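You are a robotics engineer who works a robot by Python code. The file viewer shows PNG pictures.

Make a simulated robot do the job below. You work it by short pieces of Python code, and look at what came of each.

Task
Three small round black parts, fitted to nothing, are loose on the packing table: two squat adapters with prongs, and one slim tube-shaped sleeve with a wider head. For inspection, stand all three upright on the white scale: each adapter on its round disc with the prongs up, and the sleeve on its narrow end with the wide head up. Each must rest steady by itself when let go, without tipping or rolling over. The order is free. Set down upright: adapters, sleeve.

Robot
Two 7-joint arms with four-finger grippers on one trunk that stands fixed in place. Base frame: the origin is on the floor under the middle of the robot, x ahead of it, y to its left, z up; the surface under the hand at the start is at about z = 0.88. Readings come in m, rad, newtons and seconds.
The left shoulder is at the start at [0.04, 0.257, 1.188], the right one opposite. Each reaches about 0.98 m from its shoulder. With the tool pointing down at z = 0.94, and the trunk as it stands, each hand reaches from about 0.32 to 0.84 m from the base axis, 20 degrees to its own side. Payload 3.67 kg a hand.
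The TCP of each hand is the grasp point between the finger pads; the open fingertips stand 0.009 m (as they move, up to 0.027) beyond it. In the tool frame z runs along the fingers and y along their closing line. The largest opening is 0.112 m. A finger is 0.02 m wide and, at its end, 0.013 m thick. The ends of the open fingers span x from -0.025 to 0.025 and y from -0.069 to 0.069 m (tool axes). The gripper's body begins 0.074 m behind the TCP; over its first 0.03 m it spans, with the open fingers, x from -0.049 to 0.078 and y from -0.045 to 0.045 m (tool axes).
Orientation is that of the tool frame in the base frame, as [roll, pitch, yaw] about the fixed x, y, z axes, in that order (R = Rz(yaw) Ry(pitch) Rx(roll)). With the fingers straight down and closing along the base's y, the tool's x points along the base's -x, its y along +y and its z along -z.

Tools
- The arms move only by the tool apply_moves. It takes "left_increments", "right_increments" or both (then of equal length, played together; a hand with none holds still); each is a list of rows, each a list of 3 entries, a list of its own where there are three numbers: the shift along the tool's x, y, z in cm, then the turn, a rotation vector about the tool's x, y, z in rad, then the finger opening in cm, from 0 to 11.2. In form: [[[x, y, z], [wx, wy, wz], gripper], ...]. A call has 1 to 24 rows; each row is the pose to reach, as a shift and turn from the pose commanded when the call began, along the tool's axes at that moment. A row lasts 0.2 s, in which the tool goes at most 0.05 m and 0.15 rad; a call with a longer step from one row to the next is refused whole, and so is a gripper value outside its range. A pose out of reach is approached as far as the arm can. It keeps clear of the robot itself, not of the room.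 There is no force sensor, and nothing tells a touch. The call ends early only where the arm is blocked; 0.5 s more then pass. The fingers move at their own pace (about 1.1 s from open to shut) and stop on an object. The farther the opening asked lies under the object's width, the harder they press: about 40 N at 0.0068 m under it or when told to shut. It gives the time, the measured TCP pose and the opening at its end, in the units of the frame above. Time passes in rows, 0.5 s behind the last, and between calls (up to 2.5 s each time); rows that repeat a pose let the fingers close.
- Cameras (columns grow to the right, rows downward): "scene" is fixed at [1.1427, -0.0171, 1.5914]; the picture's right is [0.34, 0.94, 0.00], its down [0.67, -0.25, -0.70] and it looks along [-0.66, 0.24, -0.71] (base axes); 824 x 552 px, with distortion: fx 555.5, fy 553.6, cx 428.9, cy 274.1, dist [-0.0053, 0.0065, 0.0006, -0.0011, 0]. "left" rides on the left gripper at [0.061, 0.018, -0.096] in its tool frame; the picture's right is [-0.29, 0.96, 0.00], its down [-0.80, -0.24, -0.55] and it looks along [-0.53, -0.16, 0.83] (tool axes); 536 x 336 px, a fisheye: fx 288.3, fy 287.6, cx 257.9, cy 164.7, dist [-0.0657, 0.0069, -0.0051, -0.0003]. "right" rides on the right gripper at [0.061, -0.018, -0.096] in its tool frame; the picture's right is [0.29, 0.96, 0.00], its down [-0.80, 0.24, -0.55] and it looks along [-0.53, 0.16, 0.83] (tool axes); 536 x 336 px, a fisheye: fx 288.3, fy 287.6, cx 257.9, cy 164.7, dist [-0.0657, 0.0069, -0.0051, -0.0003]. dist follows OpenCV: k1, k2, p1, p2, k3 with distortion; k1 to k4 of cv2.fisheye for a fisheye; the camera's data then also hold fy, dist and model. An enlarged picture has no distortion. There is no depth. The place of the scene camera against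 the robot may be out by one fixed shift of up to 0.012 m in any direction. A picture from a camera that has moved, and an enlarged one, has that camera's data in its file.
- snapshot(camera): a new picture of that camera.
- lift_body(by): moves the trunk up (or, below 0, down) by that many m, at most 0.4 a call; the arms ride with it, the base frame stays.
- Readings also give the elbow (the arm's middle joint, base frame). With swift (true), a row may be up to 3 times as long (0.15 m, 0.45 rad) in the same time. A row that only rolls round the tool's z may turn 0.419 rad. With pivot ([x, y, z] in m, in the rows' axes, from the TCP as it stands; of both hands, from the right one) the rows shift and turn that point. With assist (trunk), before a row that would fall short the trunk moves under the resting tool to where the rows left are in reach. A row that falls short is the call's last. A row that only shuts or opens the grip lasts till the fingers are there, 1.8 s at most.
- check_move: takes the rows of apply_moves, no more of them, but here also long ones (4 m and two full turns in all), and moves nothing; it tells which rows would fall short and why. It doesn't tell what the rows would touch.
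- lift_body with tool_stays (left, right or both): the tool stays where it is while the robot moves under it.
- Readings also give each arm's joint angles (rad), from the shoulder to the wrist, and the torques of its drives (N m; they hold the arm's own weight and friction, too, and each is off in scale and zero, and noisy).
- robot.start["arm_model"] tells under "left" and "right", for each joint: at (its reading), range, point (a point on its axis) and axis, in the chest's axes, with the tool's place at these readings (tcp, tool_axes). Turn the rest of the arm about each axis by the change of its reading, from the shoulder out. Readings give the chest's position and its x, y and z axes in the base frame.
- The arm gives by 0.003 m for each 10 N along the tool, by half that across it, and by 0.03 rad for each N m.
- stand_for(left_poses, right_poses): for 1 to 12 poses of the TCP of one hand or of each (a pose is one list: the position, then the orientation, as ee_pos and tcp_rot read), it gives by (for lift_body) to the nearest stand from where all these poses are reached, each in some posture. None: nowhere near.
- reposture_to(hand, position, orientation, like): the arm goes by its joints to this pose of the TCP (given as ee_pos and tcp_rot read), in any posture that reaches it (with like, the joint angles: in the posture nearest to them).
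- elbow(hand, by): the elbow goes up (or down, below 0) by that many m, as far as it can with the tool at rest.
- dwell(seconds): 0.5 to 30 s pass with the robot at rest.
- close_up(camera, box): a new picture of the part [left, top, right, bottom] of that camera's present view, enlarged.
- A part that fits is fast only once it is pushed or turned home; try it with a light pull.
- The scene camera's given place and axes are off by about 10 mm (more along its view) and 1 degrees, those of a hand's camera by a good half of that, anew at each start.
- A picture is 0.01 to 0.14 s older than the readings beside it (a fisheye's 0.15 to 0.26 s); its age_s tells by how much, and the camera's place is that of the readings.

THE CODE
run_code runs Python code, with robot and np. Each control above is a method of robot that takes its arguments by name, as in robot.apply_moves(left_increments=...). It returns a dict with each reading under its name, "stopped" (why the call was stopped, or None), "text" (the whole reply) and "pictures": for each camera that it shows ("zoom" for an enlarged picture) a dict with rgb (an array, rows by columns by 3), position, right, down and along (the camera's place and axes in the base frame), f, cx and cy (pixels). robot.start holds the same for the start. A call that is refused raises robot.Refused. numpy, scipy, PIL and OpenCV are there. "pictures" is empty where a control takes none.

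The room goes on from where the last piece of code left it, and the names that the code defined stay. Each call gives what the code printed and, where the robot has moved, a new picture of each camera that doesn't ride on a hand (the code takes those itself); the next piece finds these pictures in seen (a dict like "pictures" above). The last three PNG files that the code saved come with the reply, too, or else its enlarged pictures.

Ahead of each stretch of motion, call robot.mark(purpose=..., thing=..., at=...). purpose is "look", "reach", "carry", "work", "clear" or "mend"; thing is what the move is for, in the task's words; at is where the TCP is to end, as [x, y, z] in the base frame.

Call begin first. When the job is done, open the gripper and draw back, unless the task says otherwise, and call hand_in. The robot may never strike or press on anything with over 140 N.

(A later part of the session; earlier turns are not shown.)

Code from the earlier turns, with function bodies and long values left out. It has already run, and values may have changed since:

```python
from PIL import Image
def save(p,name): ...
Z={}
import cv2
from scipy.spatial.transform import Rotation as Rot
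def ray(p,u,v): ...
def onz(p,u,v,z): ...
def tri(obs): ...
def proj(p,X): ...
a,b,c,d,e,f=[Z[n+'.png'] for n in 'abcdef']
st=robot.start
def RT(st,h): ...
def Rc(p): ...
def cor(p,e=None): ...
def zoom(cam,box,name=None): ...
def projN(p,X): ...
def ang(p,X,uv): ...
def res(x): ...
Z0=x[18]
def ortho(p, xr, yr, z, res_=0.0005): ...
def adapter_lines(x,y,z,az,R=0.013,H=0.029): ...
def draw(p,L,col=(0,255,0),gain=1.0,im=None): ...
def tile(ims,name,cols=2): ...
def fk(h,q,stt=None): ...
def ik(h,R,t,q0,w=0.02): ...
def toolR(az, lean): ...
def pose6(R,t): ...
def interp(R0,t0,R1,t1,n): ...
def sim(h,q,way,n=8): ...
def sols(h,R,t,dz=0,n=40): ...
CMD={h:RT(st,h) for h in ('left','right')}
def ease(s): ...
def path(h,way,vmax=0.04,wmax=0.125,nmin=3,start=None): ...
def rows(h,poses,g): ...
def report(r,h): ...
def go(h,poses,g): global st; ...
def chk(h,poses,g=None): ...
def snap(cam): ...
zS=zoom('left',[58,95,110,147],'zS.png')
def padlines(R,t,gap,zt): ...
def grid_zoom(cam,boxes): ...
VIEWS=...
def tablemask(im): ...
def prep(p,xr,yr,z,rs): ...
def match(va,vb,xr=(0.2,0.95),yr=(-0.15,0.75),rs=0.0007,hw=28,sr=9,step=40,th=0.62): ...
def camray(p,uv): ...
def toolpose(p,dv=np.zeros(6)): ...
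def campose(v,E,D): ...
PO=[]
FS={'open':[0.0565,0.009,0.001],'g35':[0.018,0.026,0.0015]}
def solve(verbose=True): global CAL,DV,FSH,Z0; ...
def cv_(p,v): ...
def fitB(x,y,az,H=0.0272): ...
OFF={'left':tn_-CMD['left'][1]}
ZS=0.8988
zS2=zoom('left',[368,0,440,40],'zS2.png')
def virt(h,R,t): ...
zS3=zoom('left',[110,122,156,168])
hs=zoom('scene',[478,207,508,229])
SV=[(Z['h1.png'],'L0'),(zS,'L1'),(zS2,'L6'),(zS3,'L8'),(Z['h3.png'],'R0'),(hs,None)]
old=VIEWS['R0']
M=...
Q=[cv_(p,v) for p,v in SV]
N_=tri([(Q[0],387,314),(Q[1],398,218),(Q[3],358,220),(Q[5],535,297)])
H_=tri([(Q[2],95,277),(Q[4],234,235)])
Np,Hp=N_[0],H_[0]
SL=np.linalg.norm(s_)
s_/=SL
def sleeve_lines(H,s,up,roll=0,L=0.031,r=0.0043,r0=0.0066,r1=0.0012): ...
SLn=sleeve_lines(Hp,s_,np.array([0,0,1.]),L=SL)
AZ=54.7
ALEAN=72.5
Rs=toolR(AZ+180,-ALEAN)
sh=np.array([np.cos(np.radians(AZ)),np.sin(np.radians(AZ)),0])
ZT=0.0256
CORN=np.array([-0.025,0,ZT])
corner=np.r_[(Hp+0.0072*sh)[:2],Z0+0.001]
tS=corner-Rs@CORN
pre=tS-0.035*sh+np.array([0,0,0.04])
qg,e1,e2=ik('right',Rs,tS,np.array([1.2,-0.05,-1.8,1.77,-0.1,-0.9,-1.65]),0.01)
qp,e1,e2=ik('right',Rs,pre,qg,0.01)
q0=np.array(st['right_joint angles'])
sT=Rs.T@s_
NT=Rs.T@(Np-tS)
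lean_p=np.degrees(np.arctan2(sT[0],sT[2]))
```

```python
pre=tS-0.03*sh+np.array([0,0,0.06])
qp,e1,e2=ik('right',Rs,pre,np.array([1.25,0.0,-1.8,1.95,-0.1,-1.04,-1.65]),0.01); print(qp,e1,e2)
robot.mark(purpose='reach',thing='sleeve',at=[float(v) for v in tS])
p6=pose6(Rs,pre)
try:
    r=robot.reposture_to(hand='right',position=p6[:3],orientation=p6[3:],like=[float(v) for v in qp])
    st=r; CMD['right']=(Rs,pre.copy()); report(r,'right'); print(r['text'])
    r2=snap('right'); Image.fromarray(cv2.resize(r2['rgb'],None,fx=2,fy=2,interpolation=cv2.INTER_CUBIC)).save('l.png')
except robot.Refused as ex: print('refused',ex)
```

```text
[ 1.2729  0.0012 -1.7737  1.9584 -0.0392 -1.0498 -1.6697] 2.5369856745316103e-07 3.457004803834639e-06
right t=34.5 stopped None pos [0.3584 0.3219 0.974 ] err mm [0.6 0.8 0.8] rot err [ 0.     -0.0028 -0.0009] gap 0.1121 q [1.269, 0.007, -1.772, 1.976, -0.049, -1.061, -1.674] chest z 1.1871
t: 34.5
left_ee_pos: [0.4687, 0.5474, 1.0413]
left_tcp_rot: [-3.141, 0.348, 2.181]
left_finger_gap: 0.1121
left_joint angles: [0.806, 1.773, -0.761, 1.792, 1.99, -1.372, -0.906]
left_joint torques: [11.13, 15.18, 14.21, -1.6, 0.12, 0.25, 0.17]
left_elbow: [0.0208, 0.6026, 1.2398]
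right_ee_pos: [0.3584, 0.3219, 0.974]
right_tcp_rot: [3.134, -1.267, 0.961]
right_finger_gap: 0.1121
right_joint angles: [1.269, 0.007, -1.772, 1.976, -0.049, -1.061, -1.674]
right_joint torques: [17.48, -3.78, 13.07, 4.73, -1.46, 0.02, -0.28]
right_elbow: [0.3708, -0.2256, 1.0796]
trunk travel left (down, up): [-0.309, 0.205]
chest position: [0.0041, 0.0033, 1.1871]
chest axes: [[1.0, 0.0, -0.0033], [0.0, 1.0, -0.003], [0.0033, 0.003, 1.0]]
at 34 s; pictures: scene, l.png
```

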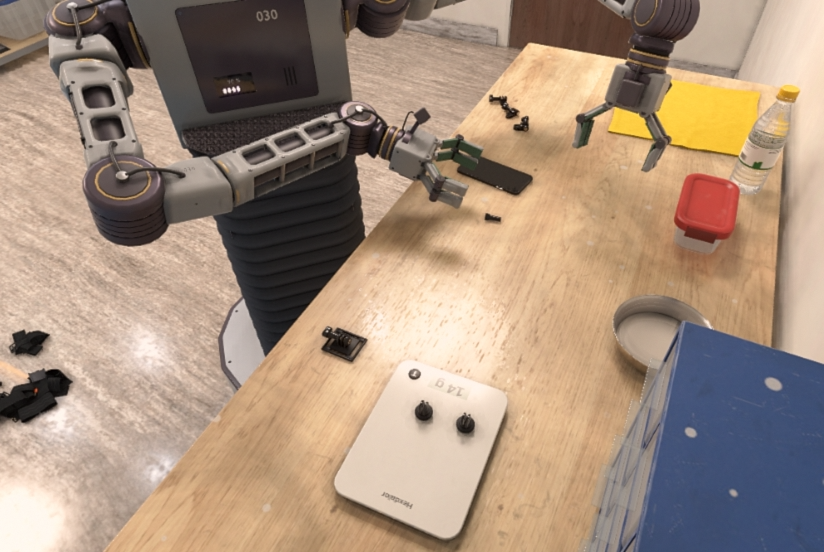

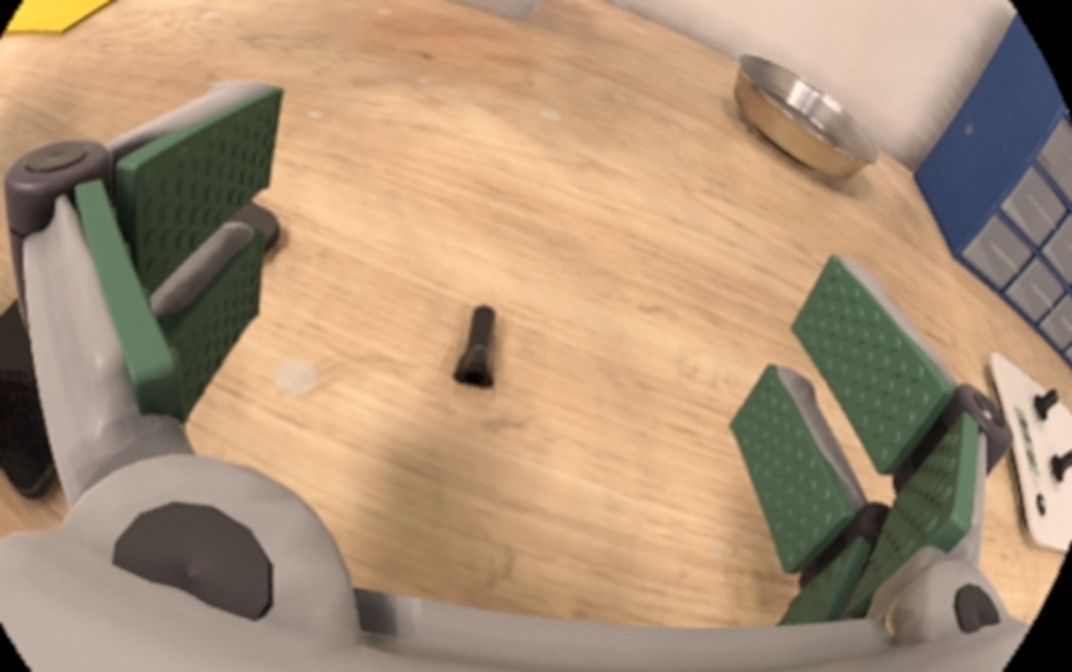

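```python
zR2=zoom('right',[205,140,270,205])
VIEWS['R2']=[zR2]+grid_zoom('right',[[x,y,x+130,y+130] for x,y in ((135,50),(250,60),(120,160),(235,170))]); DV['R2']=np.zeros(6)
def shadowmask(im):
    hsv=cv2.cvtColor(im,cv2.COLOR_RGB2HSV).astype(int); return (hsv[...,0]>=7)&(hsv[...,0]<=24)&(hsv[...,2]>95)&(hsv[...,1]>45)&(hsv[...,1]<160)
tablemask=shadowmask
for va,vb in (('S','R2'),('L4','R2'),('L8','R2'),('L1','R2')):
    m=match(va,vb,xr=(0.22,0.62),yr=(0.15,0.6),step=30); M+=m; print(va,vb,len(m),np.median([x[5] for x in m],0)*1000 if m else None)
import io,contextlib
def qsolve(keys=()):
    buf=io.StringIO()
    with contextlib.redirect_stdout(buf): solve()
    for l in buf.getvalue().splitlines():
        if l.startswith(('pads','Z0',"{'left")) or any(k in l[:8] for k in keys): print(l)
qsolve(('R2',)); print(DV['R2']*1000)
Rn_,tn_=toolpose(zR2,DV['R2']); print('true-cmd',(tn_-CMD['right'][1])*1000,Rot.from_matrix(Rn_@Rs.T).as_rotvec())
Q=[cv_(p,v) for p,v in SV]
Np=tri([(Q[0],387,314),(Q[1],398,218),(Q[3],358,220),(Q[5],535,297)])[0]; Hp=tri([(Q[2],95,277),(Q[4],234,235)])[0]; s_=(Np-Hp)/np.linalg.norm(Np-Hp)
SLn=sleeve_lines(Hp,s_,np.array([0,0,1.]),L=0.0313,r0=0.0067)
zG2=zoom('scene',[380,105,530,235]); PL=padlines(Rn_,tn_,0.1121,FSH['open'][1])
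tile([draw(cv_(zR2,'R2'),SLn,gain=2),draw(cor(zG2),PL+SLn,gain=1.3)],'t.png')
def jpath(qa,qb,Ra,ta,Rb,tb,n):
    Fa,Fb=fk('right',qa),fk('right',qb); out=[]
    for s in np.linspace(0,1,n+1)[1:]:
        R,t,_=fk('right',qa+(qb-qa)*s); out.append((R,t+(1-s)*(ta-Fa[1])+s*(tb-Fb[1])))
    out[-1]=(Rb,tb); return out
up=tS+[0,0,0.05]
qa=ik('right',Rs,up,np.array(st['right_joint angles']),0.01)[0]
for az in (30,45,60):
    Rq=toolR(az,14); tq=np.r_[0.788,0.045,ZS]-Rq@NT; ov=tq+[0,0,0.04]
    qb,e1,e2=ik('right',Rq,ov,np.array([1.45,0,-1.3,0.8,1.3,-1.3,-0.3]),0.01); print(az,qb,e1,e2)
    J=jpath(qa,qb,Rs,up,Rq,ov,8); print(np.array([j[1] for j in J]).round(3).tolist())
    chk('right',[(Rs,tS),(Rs,up)]+J+[(Rq,tq)],3.0)
```

```text
S R2 39 [-0.5268 -2.6365]
L4 R2 14 [-0.0271 -3.5724]
L8 R2 34 [-0.7814 -1.3676]
L1 R2 6 [ 1.2503 -1.5737]
pads rms 0.4278567251780037
S R2 39 median mm 0.10141556572757411
L4 R2 14 median mm 0.03398947679829469
L8 R2 34 median mm 0.056629374995408654
L1 R2 6 median mm 0.10015017521252184
{'left': array([-0.0033,  0.0022,  0.0037,  0.0013, -0.0025,  0.0129]), 'right': array([-0.0035,  0.0042,  0.0109, -0.0039, -0.0076, -0.0021]), 'scene': array([-0.0033,  0.0058,  0.0171, -0.0016, -0.0189, -0.0003])} 
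Z0 0.8795482176275132 +- 0.0004182375174518565 {'open': array([0.0566, 0.0092]), 'g35': array([0.0179, 0.0256])}
[-0.0341  0.8179 -0.283   0.4975  0.6384  0.5195]
true-cmd [-0.465   0.044  -0.6196] [ 0.0009 -0.0037 -0.0002]
30 [ 1.4831 -0.0131 -1.3094  0.6883  1.2752 -1.4262  0.1547] 1.256094451546998e-06 1.3645926219874485e-05
[[0.47, 0.324, 0.954], [0.553, 0.289, 0.949], [0.623, 0.245, 0.948], [0.677, 0.197, 0.95], [0.716, 0.149, 0.954], [0.742, 0.104, 0.96], [0.758, 0.065, 0.969], [0.766, 0.032, 0.982]]
11 rows: every row is in reach
45 [ 1.4858 -0.0233 -1.2871  0.62    1.33   -1.4243 -0.1685] 1.5357655013504102e-06 1.2057148285209178e-05
[[0.474, 0.324, 0.953], [0.56, 0.287, 0.948], [0.631, 0.242, 0.947], [0.685, 0.192, 0.949], [0.724, 0.142, 0.953], [0.749, 0.097, 0.959], [0.763, 0.058, 0.968], [0.77, 0.027, 0.982]]
11 rows: right hand would fall short: row 10, 11 (row 10: the arm is stretched; short by 0.007 m and 1.012 rad; another posture of the arm reaches the last pose; with assist the robot looks for a place from which the rows are in reach)
60 [ 1.5041 -0.0886 -1.2552  0.4513  1.3768 -1.4381 -0.5336] 9.657396410490692e-06 5.7263507930893326e-05
[[0.481, 0.325, 0.954], [0.573, 0.287, 0.95], [0.647, 0.239, 0.951], [0.702, 0.187, 0.953], [0.74, 0.136, 0.956], [0.762, 0.09, 0.962], [0.772, 0.052, 0.97], [0.775, 0.023, 0.982]]
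11 rows: every row is in reach
at 34 s; pictures: scene, t.png
```

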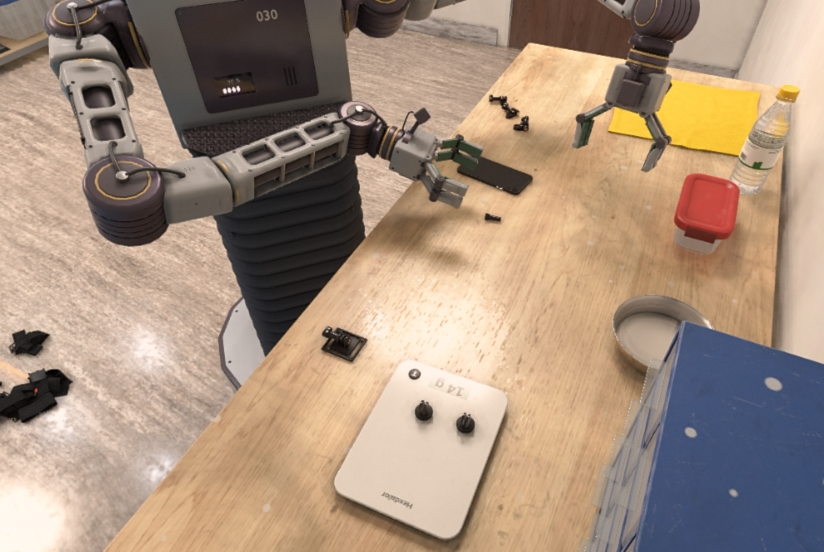

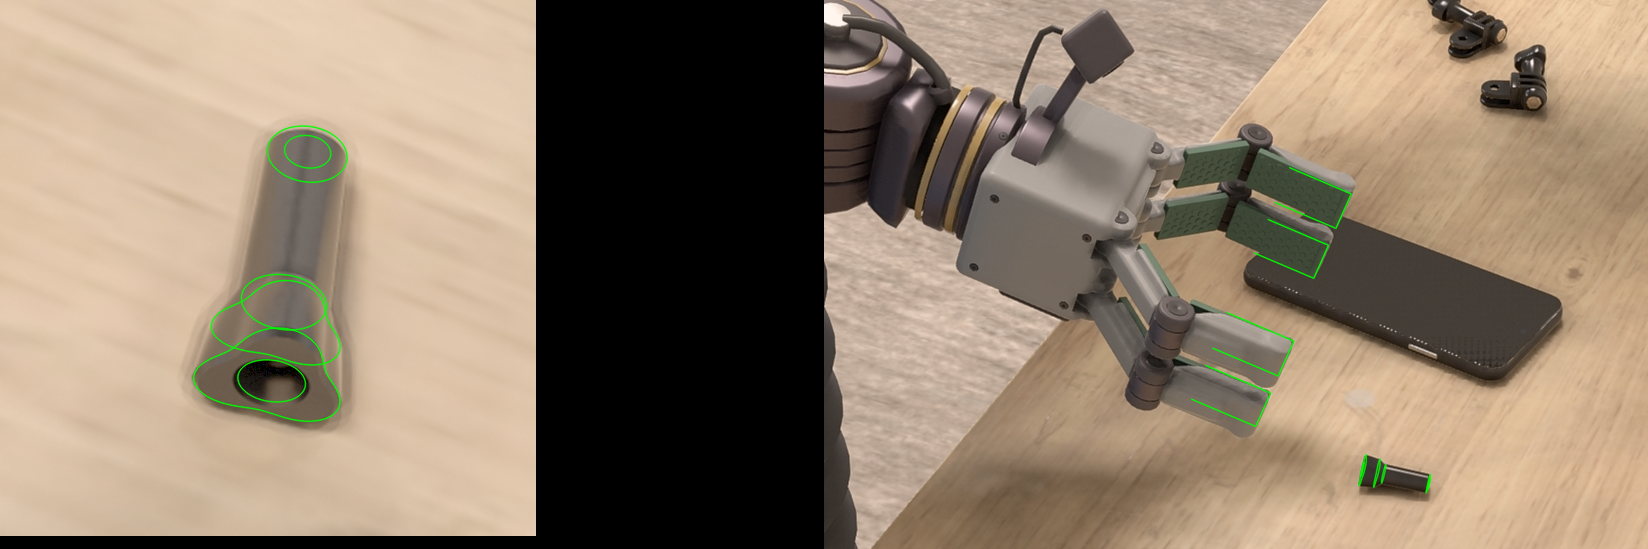

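```python
AZ=np.degrees(np.arctan2(s_[1],s_[0])); print(AZ,Hp,Np,Hp[2]-Z0,Np[2]-Z0)
sh=np.array([np.cos(np.radians(AZ)),np.sin(np.radians(AZ)),0])
Rs=toolR(AZ+180,-ALEAN)
ZT=0.0267; CORN=np.array([-0.025,0,ZT])
corner=np.r_[(Hp+0.0072*sh)[:2],Z0+0.001]; tS=corner-Rs@CORN
OFF['right']=np.array([-0.0005,0.0,-0.0006])
hov=tS-OFF['right']-0.004*sh+[0,0,0.010]
P=path('right',[(Rs,hov)],vmax=0.016); print(len(P))
r=go('right',P,2.6)
zR3=zoom('right',[200,70,340,210]); r3=snap('right'); zG3=zoom('scene',[455,180,530,232]); zL3=zoom('left',[60,90,170,200])
VIEWS['R3']=[zR3]+grid_zoom('right',[[x,y,x+130,y+130] for x,y in ((20,40),(130,0),(260,10),(370,60),(380,160),(200,180))]); DV['R3']=np.zeros(6)
for va,vb in (('S','R3'),('R2','R3'),('L8','R3'),('L4','R3')):
    m=match(va,vb,xr=(0.22,0.62),yr=(0.15,0.6),step=26); M+=m; print(va,vb,len(m))
qsolve(('R3',)); Rn_,tn_=toolpose(zR3,DV['R3']); print('true-cmd',(tn_-CMD['right'][1])*1000,Rot.from_matrix(Rn_@Rs.T).as_rotvec())
def getsleeve():
    Q=[cv_(p,v) for p,v in SV]
    Np=tri([(Q[0],387,314),(Q[1],398,218),(Q[3],358,220),(Q[5],535,297)])[0]; Hp=tri([(Q[2],95,277),(Q[4],234,235),(cv_(zR2,'R2'),271,379)])[0]; s_=(Np-Hp)/np.linalg.norm(Np-Hp)
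    return Hp,Np,s_
Hp,Np,s_=getsleeve(); SLn=sleeve_lines(Hp,s_,np.array([0,0,1.]),L=0.0313,r0=0.0067)
PL=padlines(Rn_,tn_,st['right_finger_gap'],0.0263)
tile([draw(cv_(zR3,'R3'),SLn+PL,gain=1.6),draw(cor(zG3),PL+SLn,gain=1.3),r3['rgb'],zL3['rgb']],'t.png')
print('head in tool',Rn_.T@(Hp-tn_),'axis',Rn_.T@s_,'corner height',[(tn_+Rn_@np.array([-.025,y,0.0263]))[2]-Z0 for y in (-.013,.013)])
```

```text
54.698733809965056 [0.3809 0.3532 0.886 ] [0.399  0.3789 0.8841] 0.006434247937641802 0.004543087281591918
6
right t=36.0 stopped None pos [0.3727 0.3416 0.923 ] err mm [-0.2  0.4 -0. ] rot err [-0.0023 -0.0008 -0.001 ] gap 0.0262 q [1.203, -0.038, -1.826, 1.831, -0.138, -0.983, -1.628] chest z 1.1871
S R3 52
R2 R3 28
L8 R3 47
L4 R3 21
pads rms 0.4323848975392646
S R3 52 median mm 0.11648907714274477
R2 R3 28 median mm 0.06292154505321072
L8 R3 47 median mm 0.07066452288109802
L4 R3 21 median mm 0.09741691672266381
{'left': array([-0.0033,  0.0026,  0.0033,  0.0012, -0.0028,  0.0131]), 'right': array([-0.0035,  0.0047,  0.0103, -0.0032, -0.0081, -0.0022]), 'scene': array([-0.0035,  0.0055,  0.0167, -0.0016, -0.0187, -0.    ])} 
Z0 0.8801190960699997 +- 0.00034784829288192183 {'open': array([0.0566, 0.0085]), 'g35': array([0.0179, 0.0249])}
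true-cmd [-0.9299 -0.6312  0.8619] [-0.0014 -0.0015 -0.003 ]
head in tool [-0.0309  0.      0.0261] axis [ 0.2415 -0.0027  0.9704] corner height [np.float64(0.011980891692066509), np.float64(0.012033673250905319)]
at 36 s; pictures: scene, t.png
```

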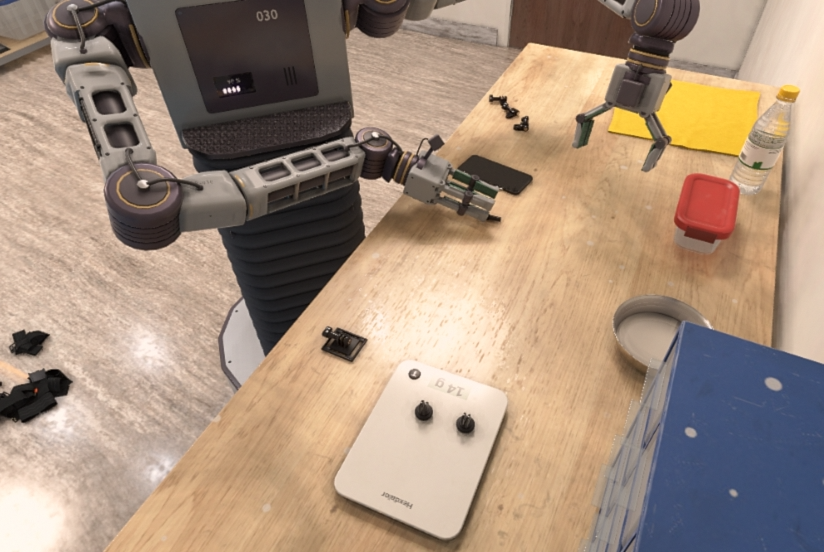

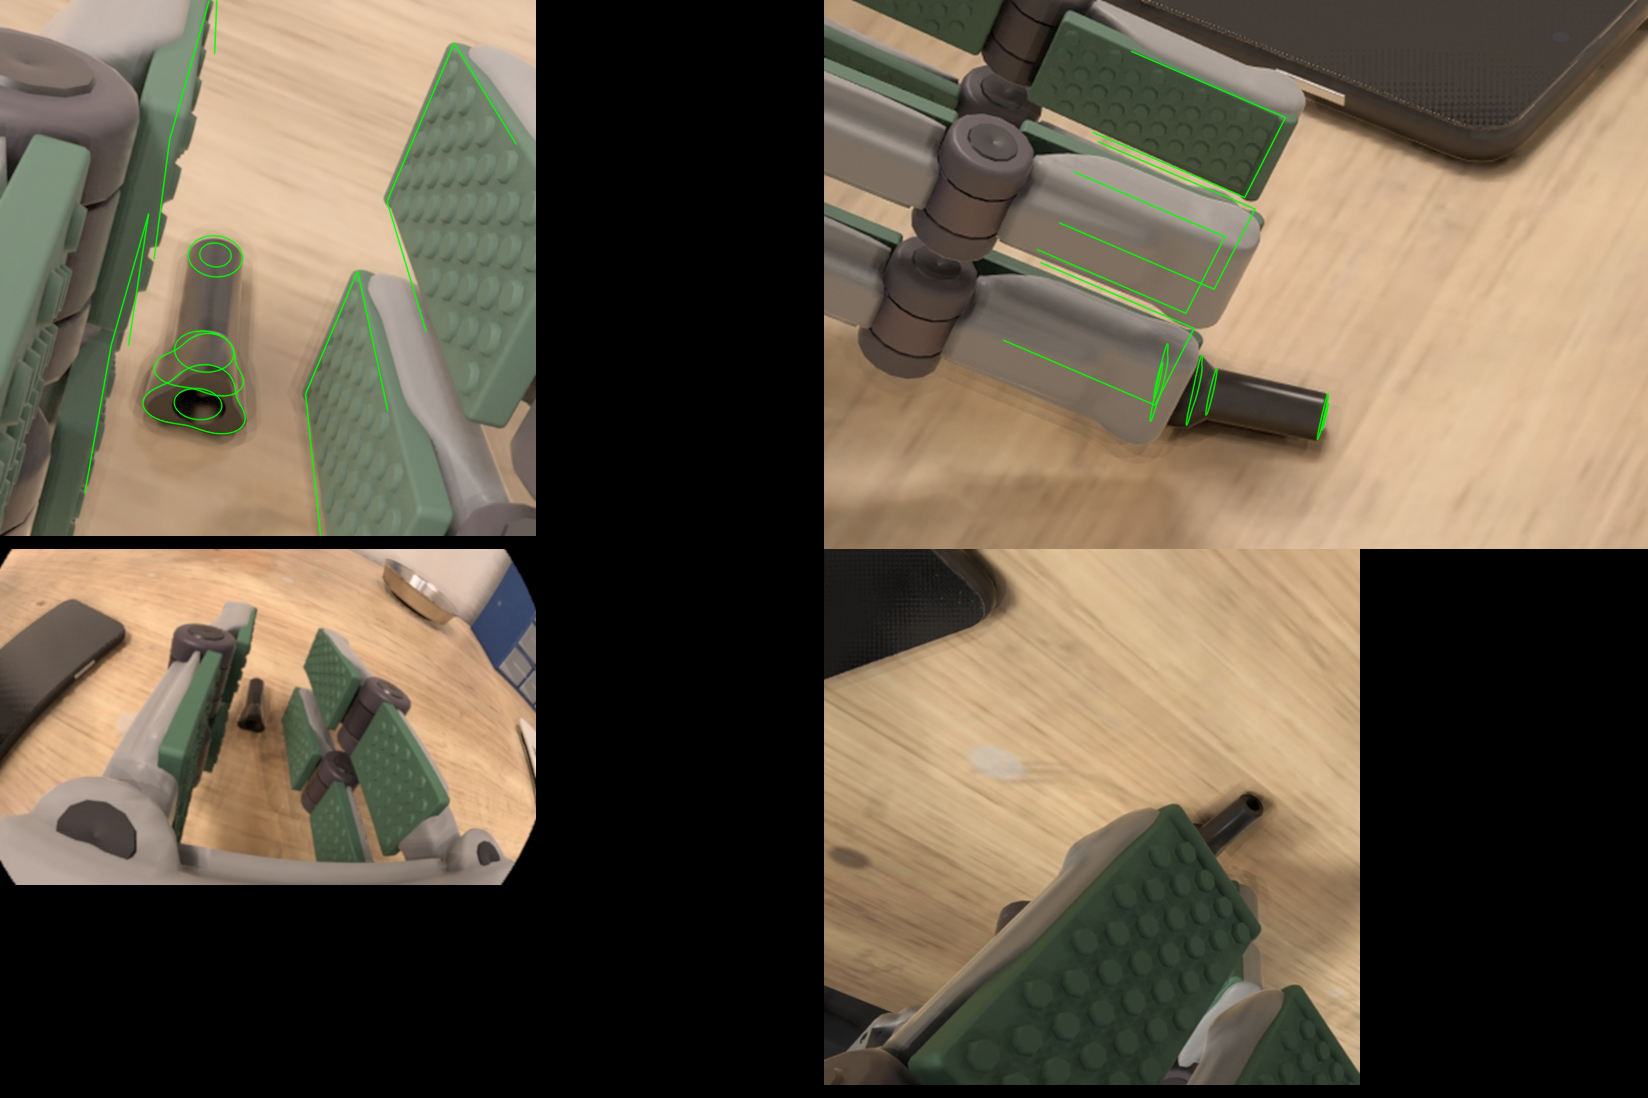

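```python
FS['g26']=[0.0136,0.0262,0.0015]
for xx,uv in zip((.025,.005,-.005,-.025),((455,44),(385,201),(357,271),(305,394))): PO.append(('R3',camray(zR3,uv),'R3',xx,1,'g26',0.003))
R0,t0=CMD['right']; tgt=t0+0.0051*sh+[0,0,-0.0110]
P=[(R0,t0+(tgt-t0)*s) for s in (0.35,0.72,0.93,1.0)]
r=go('right',P,2.6)
zR4=zoom('right',[200,70,340,210]); zG4=zoom('scene',[460,188,520,228]); 
VIEWS['R4']=[zR4]+grid_zoom('right',[[x,y,x+130,y+130] for x,y in ((20,40),(130,0),(260,10),(370,60),(380,160),(200,180))]); DV['R4']=np.zeros(6)
for va,vb in (('S','R4'),('R2','R4'),('R3','R4'),('L8','R4')):
    m=match(va,vb,xr=(0.22,0.62),yr=(0.15,0.6),step=26); M+=m
qsolve(('R4',)); Rn_,tn_=toolpose(zR4,DV['R4']); print('true-cmd',(tn_-CMD['right'][1])*1000,Rot.from_matrix(Rn_@Rs.T).as_rotvec())
Hp,Np,s_=getsleeve(); SLn=sleeve_lines(Hp,s_,np.array([0,0,1.]),L=0.0313,r0=0.0067); zt=FSH['g26'][1]
PL=padlines(Rn_,tn_,st['right_finger_gap'],zt)
tile([draw(cv_(zR4,'R4'),SLn+PL,gain=1.6),draw(cor(zG4),PL+SLn,gain=1.3),draw(zR4,[],gain=1.6),draw(zG4,[],gain=1.3)],'t.png')
print('head in tool',Rn_.T@(Hp-tn_),'axis',Rn_.T@s_,'corner height',[(tn_+Rn_@np.array([-.025,y,zt]))[2]-Z0 for y in (-.013,.013)],'ahead',(tn_+Rn_@np.array([-.025,0,zt])-Hp)@sh)
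```

```text
right t=37.1 stopped None pos [0.3756 0.3467 0.9129] err mm [-0.2  1.3  0.9] rot err [-0.0026 -0.0013 -0.0019] gap 0.0262 q [1.187, -0.049, -1.836, 1.798, -0.159, -0.965, -1.618] chest z 1.1871
pads rms 0.4236549596034283
S R4 58 median mm 0.09604995451017169
R2 R4 31 median mm 0.04015347274611868
R3 R4 101 median mm 0.03202233246211244
L8 R4 56 median mm 0.08240094977578019
{'left': array([-0.0033,  0.0026,  0.0034,  0.0012, -0.0029,  0.0132]), 'right': array([-0.0035,  0.0047,  0.0104, -0.0026, -0.0082, -0.0024]), 'scene': array([-0.0036,  0.0055,  0.0168, -0.0016, -0.0187,  0.    ])} 
Z0 0.8801600797834314 +- 0.0003114702175352932 {'open': array([0.0565, 0.0085]), 'g35': array([0.0179, 0.0249]), 'g26': array([0.0136, 0.0261])}
true-cmd [-0.5527 -0.1551  0.8143] [-0.0024 -0.0016 -0.0024]
head in tool [-0.022   0.0001  0.0173] axis [ 0.242  -0.0021  0.9703] corner height [np.float64(0.0009207354881440866), np.float64(0.0009909388001929642)] ahead 0.007510337659326478
at 37 s; pictures: scene, t.png
```

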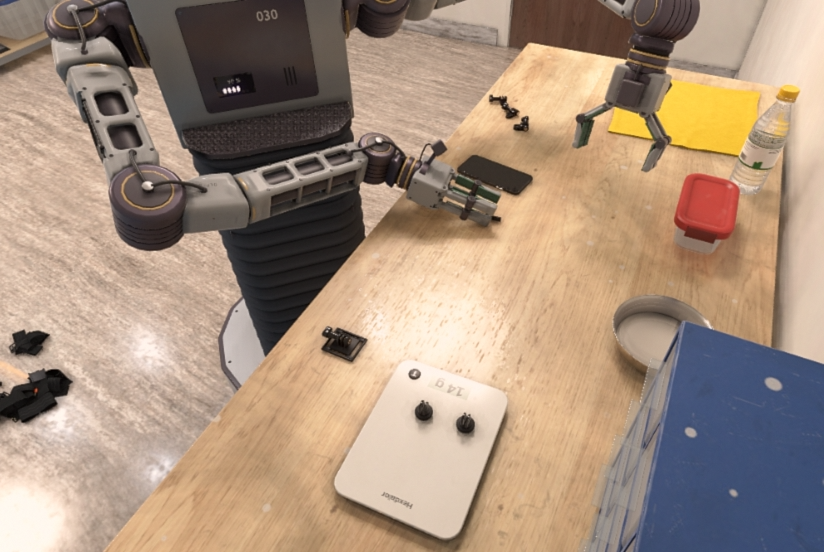

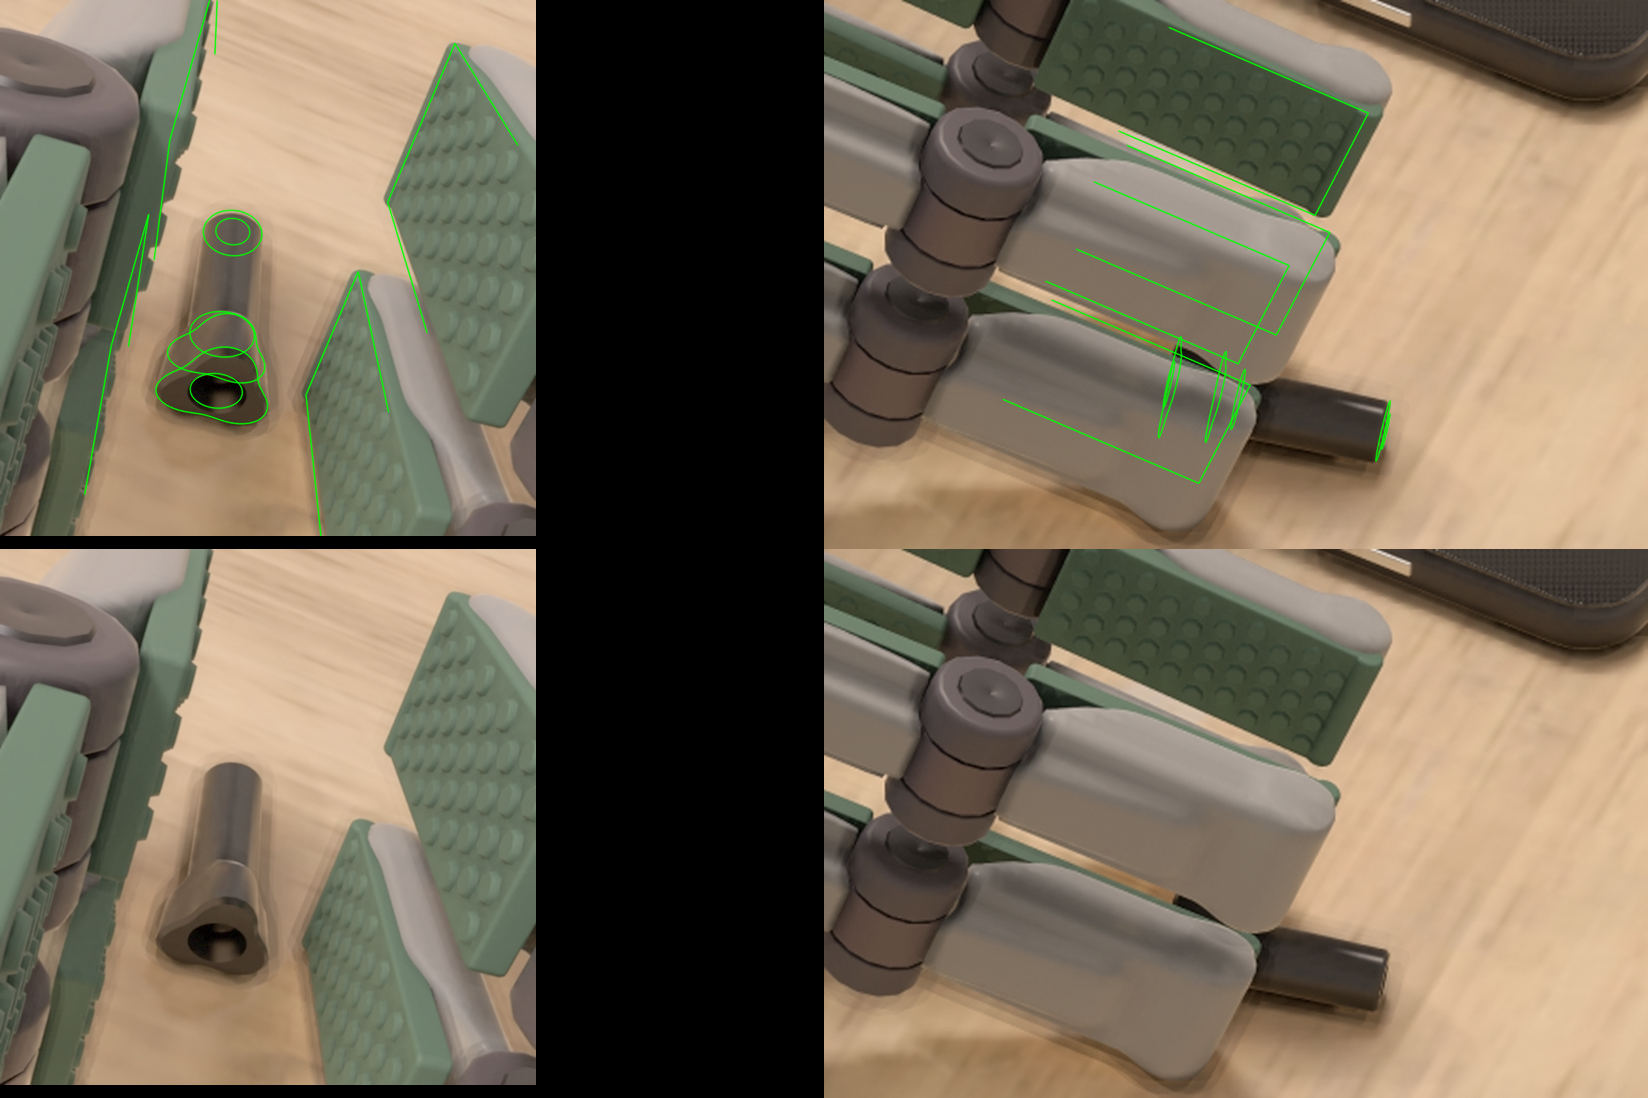

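```python
r=go('right',[CMD['right']],1.1); graspS=CMD['right']
zR5=zoom('right',[200,70,340,210]); zG5=zoom('scene',[460,188,520,228]); zR5b=zoom('right',[228,112,308,192])
tile([draw(cv_(zR5,'R4'),SLn,gain=1.6),draw(cor(zG5),SLn,gain=1.3),draw(zR5b,[],gain=1.8),draw(zG5,[],gain=1.3)],'t.png')
```

```text
right t=37.8 stopped None pos [0.376  0.345  0.9121] err mm [ 0.2 -0.4  0.1] rot err [-0.0045  0.0011  0.001 ] gap 0.0145 q [1.187, -0.047, -1.836, 1.799, -0.155, -0.965, -1.62] chest z 1.1871
at 38 s; pictures: scene, t.png
```

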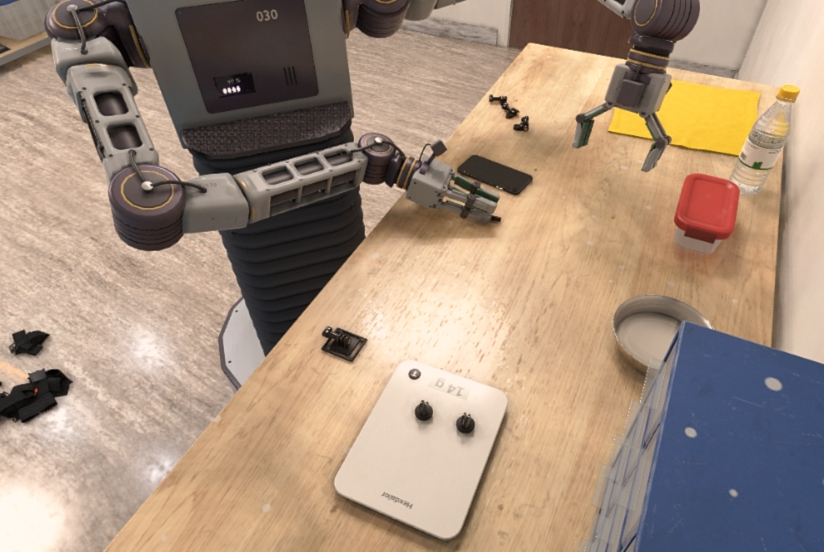

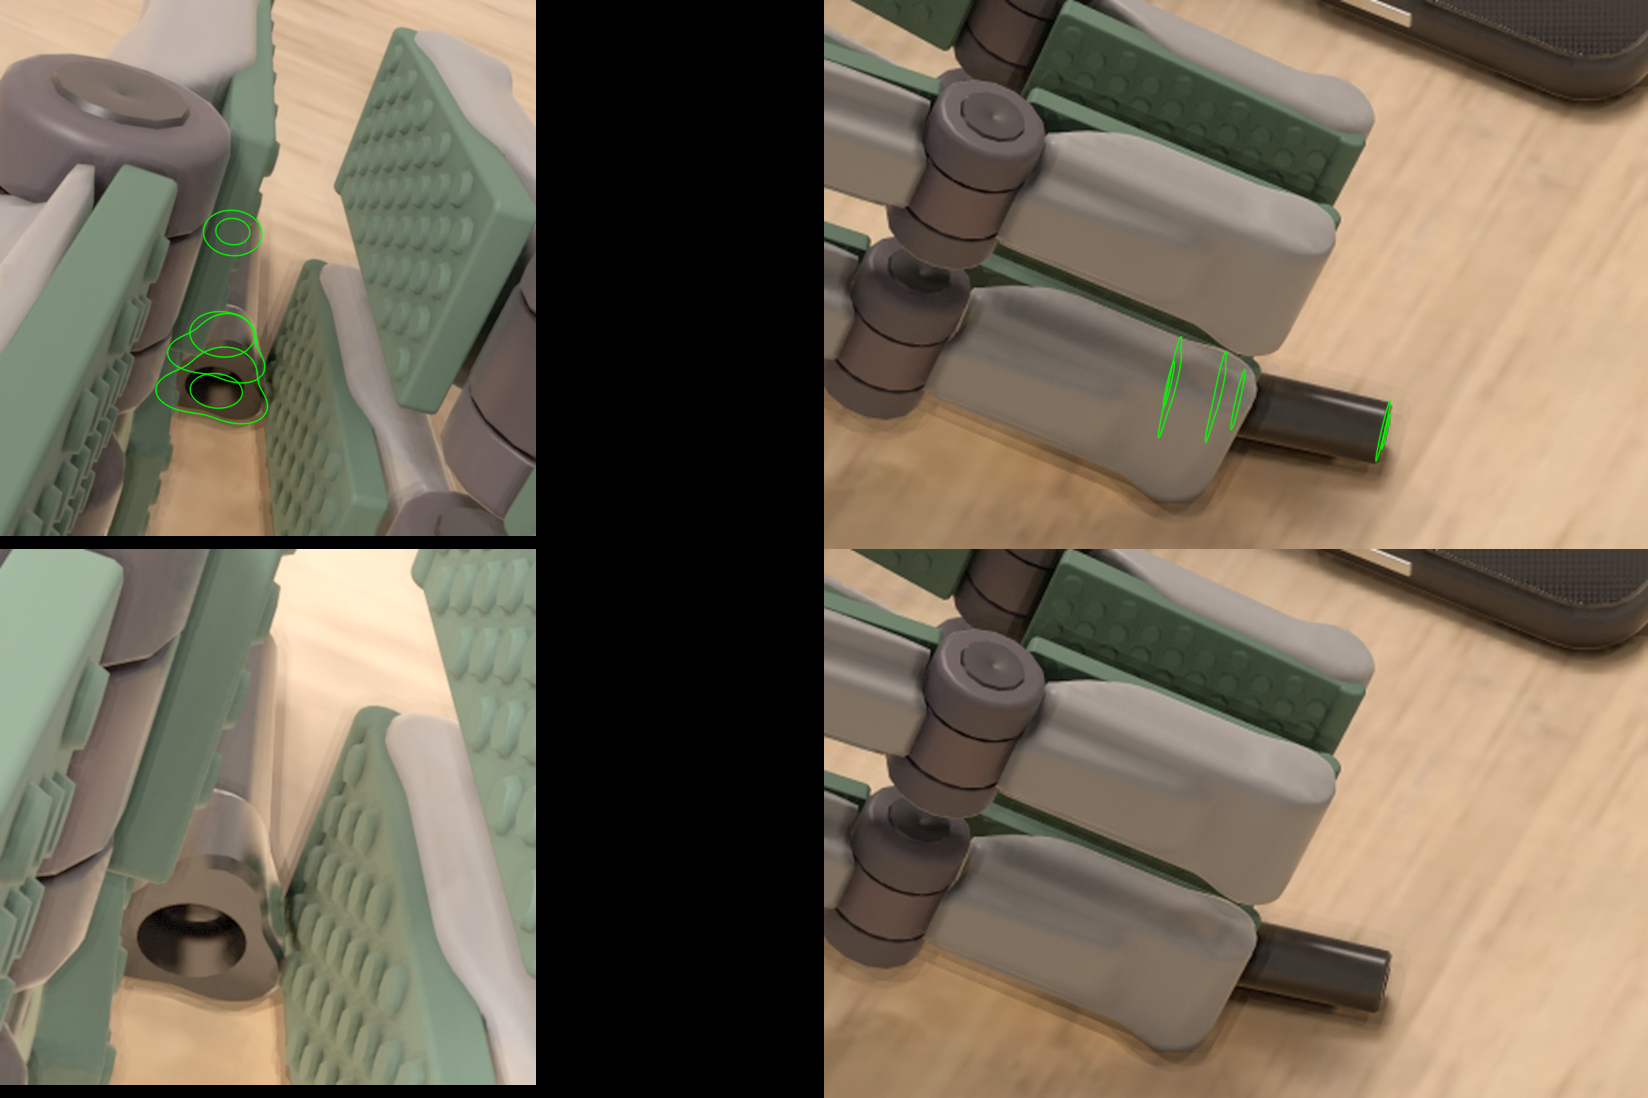

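```python
Rg,tg=toolpose(zR4,DV['R4']); sT=Rg.T@s_; HT=Rg.T@(Hp-tg); NT=HT+0.0313*sT; print(sT,HT,NT)
ZS=Z0+0.0181; SPOT=np.array([0.788,0.045]); OFF['right']=np.array([-0.0006,-0.0002,0.0007])
def upright(az,sT):
    R=toolR(az,np.degrees(np.arctan2(sT[0],sT[2]))); v=R@sT; ax=np.cross(v,[0,0,-1.]); 
    return Rot.from_rotvec(ax/max(np.linalg.norm(ax),1e-9)*np.arcsin(np.linalg.norm(ax))).as_matrix()@R
def carry(az,n,hover=0.014):
    R0,t0=CMD['right']; Rq=upright(az,sT); tq=np.r_[SPOT,ZS]-Rq@NT-OFF['right']; end=tq+[0,0,hover]
    qa=ik('right',R0,t0,np.array(st['right_joint angles']),0.01)[0]
    qb=ik('right',Rq,end,np.array([1.45,0,-1.3,0.8,1.3,-1.3,-0.1]),0.01)[0]
    J=[(R0,t0)]+jpath(qa,qb,R0,t0,Rq,end,200); S=np.linspace(0,1,201)
    Rf=[j[0] for j in J]; T=np.array([j[1] for j in J])
    from scipy.spatial.transform import Slerp
    e0=Rot.from_matrix(R0@fk('right',qa)[0].T); Q=Slerp(S,Rot.from_matrix(np.array(Rf)))
    U=np.linspace(0,1,401); s=np.clip((U-0.035)/0.94,0,1)
    from scipy.interpolate import PchipInterpolator as PI
    z=PI([0,0.05,0.2,0.6,0.82,0.93,1],[t0[2],t0[2]+0.03,0.985,1.015,1.01,end[2]+0.035,end[2]])(U)
    sx=np.clip((U-0.035)/0.90,0,1)
    XY=np.stack([np.interp(sx,S,T[:,i]) for i in range(2)],1); TT=np.c_[XY,z]; RR=Q(s)
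    dd=np.maximum(np.linalg.norm(np.diff(TT,axis=0),axis=1)/0.045,(RR[1:]*RR[:-1].inv()).magnitude()/0.145); k=np.r_[0,np.cumsum(dd)]
    v=np.minimum(1,np.minimum((np.arange(n)+0.6)/1.8,(n-1-np.arange(n)+0.5)/1.8)); kk=np.cumsum(v)/v.sum()*k[-1]
    u=np.interp(kk,k,U); out=[(Q(np.clip((x-0.035)/0.94,0,1)).as_matrix(),np.array([np.interp(x,U,TT[:,i]) for i in range(3)])) for x in u]
    out[-1]=(Rq,end); prev=[(R0,t0)]+out[:-1]
    dm=max(np.linalg.norm(o[1]-p[1]) for o,p in zip(out,prev)); wm=max(np.linalg.norm(Rot.from_matrix(o[0]@p[0].T).as_rotvec()) for o,p in zip(out,prev))
    print(az,'k',k[-1],'steps',dm,wm,qb.round(2)); return out,Rq,tq
for az in (30,40,50):
    P,Rq,tq=carry(az,24)
    chk('right',P,1.1)
print(np.array([np.r_[p[1],p[1]+p[0]@NT,(p[1]+p[0]@np.array([-0.049,0,-0.074]))[2]] for p in P]).round(3))
```

```text
[ 0.242  -0.0021  0.9703] [-0.022   0.0001  0.0173] [-0.0144  0.      0.0477]
30 k 24.922472895427 steps 0.044684627989462676 0.1618100769280995 [ 1.45 -0.01 -1.33  0.68  1.27 -1.39  0.15]
24 rows: right hand would fall short: row 21, 22 (row 21: joint 7 at its end (1 is at the shoulder); short by 0.001 m and 0.279 rad; another posture of the arm reaches the last pose; with assist the robot looks for a place from which the rows are in reach)
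40 k 24.017521242773107 steps 0.04581907452843084 0.15593456776703254 [ 1.45 -0.02 -1.31  0.64  1.31 -1.38 -0.06]
24 rows: right hand would fall short: row 22, 23, 24 (row 22: joint 7 at its end (1 is at the shoulder); short by 0.002 m and 0.593 rad; another posture of the arm reaches the last pose; with assist the robot looks for a place from which the rows are in reach)
50 k 23.200317238274206 steps 0.04667903182071408 0.1506285695442013 [ 1.46 -0.04 -1.29  0.57  1.34 -1.39 -0.29]
24 rows: right hand would fall short: row 23, 24 (row 23: the arm is stretched; short by 0.005 m and 1.414 rad; another posture of the arm reaches the last pose; with assist the robot looks for a place from which the rows are in reach)
[[0.376 0.345 0.928 0.4   0.379 0.9   0.903]
 [0.407 0.34  0.949 0.431 0.372 0.92  0.927]
 [0.449 0.33  0.965 0.475 0.359 0.935 0.947]
 [0.49  0.317 0.978 0.516 0.344 0.946 0.964]
 [0.528 0.301 0.986 0.555 0.326 0.952 0.977]
 [0.562 0.284 0.991 0.589 0.307 0.957 0.988]
 [0.594 0.266 0.997 0.621 0.287 0.961 0.998]
 [0.622 0.247 1.001 0.649 0.266 0.964 1.009]
 [0.647 0.227 1.005 0.674 0.245 0.967 1.019]
 [0.67  0.207 1.009 0.696 0.224 0.97  1.028]
 [0.689 0.187 1.011 0.715 0.203 0.972 1.038]
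 [0.706 0.167 1.013 0.732 0.182 0.973 1.046]
 [0.721 0.148 1.015 0.745 0.163 0.974 1.054]
 [0.733 0.13  1.015 0.757 0.144 0.974 1.061]
 [0.743 0.112 1.015 0.766 0.127 0.973 1.068]
 [0.751 0.096 1.014 0.773 0.111 0.972 1.073]
 [0.758 0.081 1.013 0.779 0.096 0.971 1.078]
 [0.763 0.067 1.012 0.783 0.082 0.969 1.082]
 [0.766 0.055 1.01  0.786 0.071 0.967 1.085]
 [0.769 0.044 1.006 0.788 0.06  0.963 1.085]
 [0.771 0.033 0.998 0.789 0.051 0.955 1.079]
 [0.772 0.026 0.986 0.789 0.044 0.943 1.069]
 [0.772 0.026 0.967 0.789 0.045 0.925 1.051]
 [0.772 0.026 0.954 0.789 0.045 0.912 1.038]]
at 38 s; pictures: scene
```

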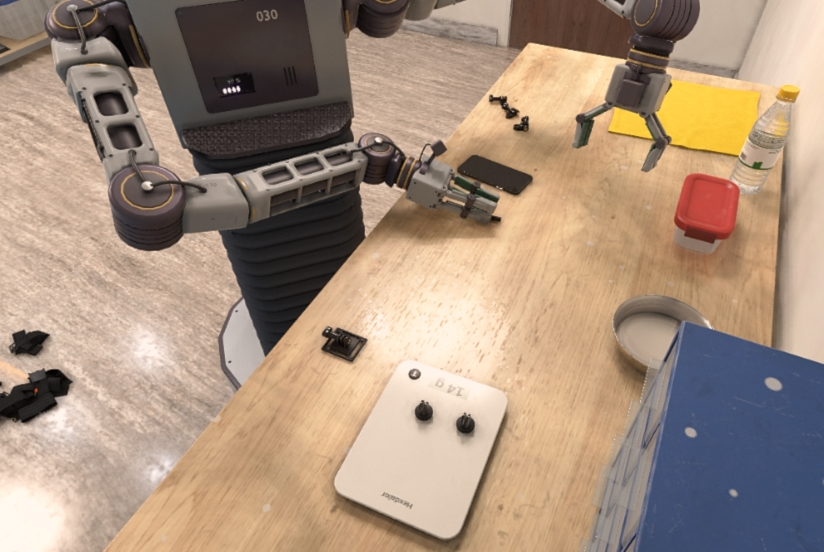

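```python
P,Rq,tq=carry(30,24)
rr=robot.check_move(right_increments=rows('right',P,1.1)); print({k:v for k,v in rr.items() if k!='pictures'})
q=np.array(st['right_joint angles'])
for i,(R,t) in enumerate(P):
    q,e1,e2=ik('right',R,t,q); pts_=fk('right',q)[2]; print(i+1,q.round(2),pts_[3].round(3),pts_[5].round(3),round(e1,4))
```

```text
30 k 24.922472895427 steps 0.044684627989462676 0.1618100769280995 [ 1.45 -0.01 -1.33  0.68  1.27 -1.39  0.15]
{'stopped': None, 'text': 'right hand would fall short: row 21, 22 (row 21: joint 7 at its end (1 is at the shoulder); short by 0.001 m and 0.279 rad; another posture of the arm reaches the last pose; with assist the robot looks for a place from which the rows are in reach)', 'right hand would fall short': 'row 21, 22 (row 21: joint 7 at its end (1 is at the shoulder); short by 0.001 m and 0.279 rad; another posture of the arm reaches the last pose; with assist the robot looks for a place from which the rows are in reach)'}
1 [ 1.21 -0.05 -1.82  1.81 -0.12 -0.96 -1.63] [ 0.363 -0.208  1.057] [0.254 0.173 0.995] 0.0
2 [ 1.22 -0.04 -1.74  1.8  -0.02 -1.   -1.63] [ 0.367 -0.211  1.064] [0.276 0.177 1.024] 0.0
3 [ 1.22 -0.03 -1.67  1.76  0.08 -1.04 -1.6 ] [ 0.368 -0.215  1.066] [0.305 0.181 1.049] 0.0
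4 [ 1.22 -0.02 -1.59  1.71  0.15 -1.08 -1.56] [ 0.368 -0.216  1.066] [0.334 0.183 1.069] 0.0
5 [ 1.2  -0.02 -1.53  1.66  0.2  -1.13 -1.52] [ 0.367 -0.217  1.064] [0.362 0.183 1.085] 0.0
6 [ 1.19 -0.02 -1.46  1.61  0.24 -1.17 -1.46] [ 0.367 -0.216  1.062] [0.39  0.182 1.098] 0.0
7 [ 1.18 -0.03 -1.4   1.56  0.27 -1.21 -1.41] [ 0.366 -0.215  1.06 ] [0.416 0.18  1.111] 0.0
8 [ 1.17 -0.03 -1.34  1.5   0.3  -1.26 -1.34] [ 0.365 -0.212  1.06 ] [0.442 0.176 1.124] 0.0
9 [ 1.17 -0.04 -1.28  1.45  0.32 -1.3  -1.27] [ 0.365 -0.209  1.059] [0.467 0.17  1.136] 0.0
10 [ 1.16 -0.06 -1.23  1.39  0.33 -1.34 -1.2 ] [ 0.364 -0.206  1.06 ] [0.492 0.164 1.147] 0.0
11 [ 1.16 -0.07 -1.17  1.34  0.34 -1.38 -1.12] [ 0.364 -0.202  1.061] [0.515 0.156 1.158] 0.0
12 [ 1.16 -0.08 -1.11  1.28  0.36 -1.42 -1.04] [ 0.364 -0.198  1.063] [0.537 0.148 1.168] 0.0
13 [ 1.17 -0.09 -1.06  1.23  0.36 -1.45 -0.96] [ 0.365 -0.195  1.066] [0.559 0.138 1.177] 0.0
14 [ 1.17 -0.11 -1.01  1.17  0.37 -1.49 -0.87] [ 0.365 -0.191  1.069] [0.58  0.127 1.185] 0.0
15 [ 1.18 -0.12 -0.95  1.12  0.38 -1.52 -0.78] [ 0.366 -0.187  1.073] [0.599 0.116 1.192] 0.0
16 [ 1.18 -0.13 -0.9   1.06  0.39 -1.54 -0.69] [ 0.367 -0.184  1.077] [0.618 0.103 1.199] 0.0
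17 [ 1.19 -0.14 -0.84  1.    0.4  -1.57 -0.59] [ 0.368 -0.181  1.082] [0.636 0.09  1.204] 0.0
18 [ 1.21 -0.15 -0.79  0.95  0.41 -1.59 -0.5 ] [ 0.369 -0.179  1.087] [0.653 0.076 1.209] 0.0
19 [ 1.22 -0.16 -0.74  0.9   0.42 -1.61 -0.4 ] [ 0.37  -0.177  1.093] [0.669 0.061 1.213] 0.0
20 [ 1.23 -0.17 -0.68  0.84  0.44 -1.62 -0.3 ] [ 0.371 -0.176  1.097] [0.684 0.045 1.214] 0.0
21 [ 1.23 -0.17 -0.63  0.79  0.45 -1.63 -0.2 ] [ 0.372 -0.176  1.1  ] [0.698 0.029 1.209] 0.0
22 [ 1.23 -0.18 -0.58  0.74  0.46 -1.63 -0.1 ] [ 0.372 -0.176  1.101] [0.711 0.012 1.2  ] 0.0
23 [ 1.23 -0.19 -0.54  0.68  0.48 -1.61 -0.01] [ 0.371 -0.173  1.101] [0.72  0.005 1.183] 0.0
24 [ 1.21 -0.19 -0.55  0.68  0.47 -1.59 -0.02] [ 0.369 -0.173  1.094] [0.72  0.005 1.169] 0.0
at 38 s; pictures: scene
```

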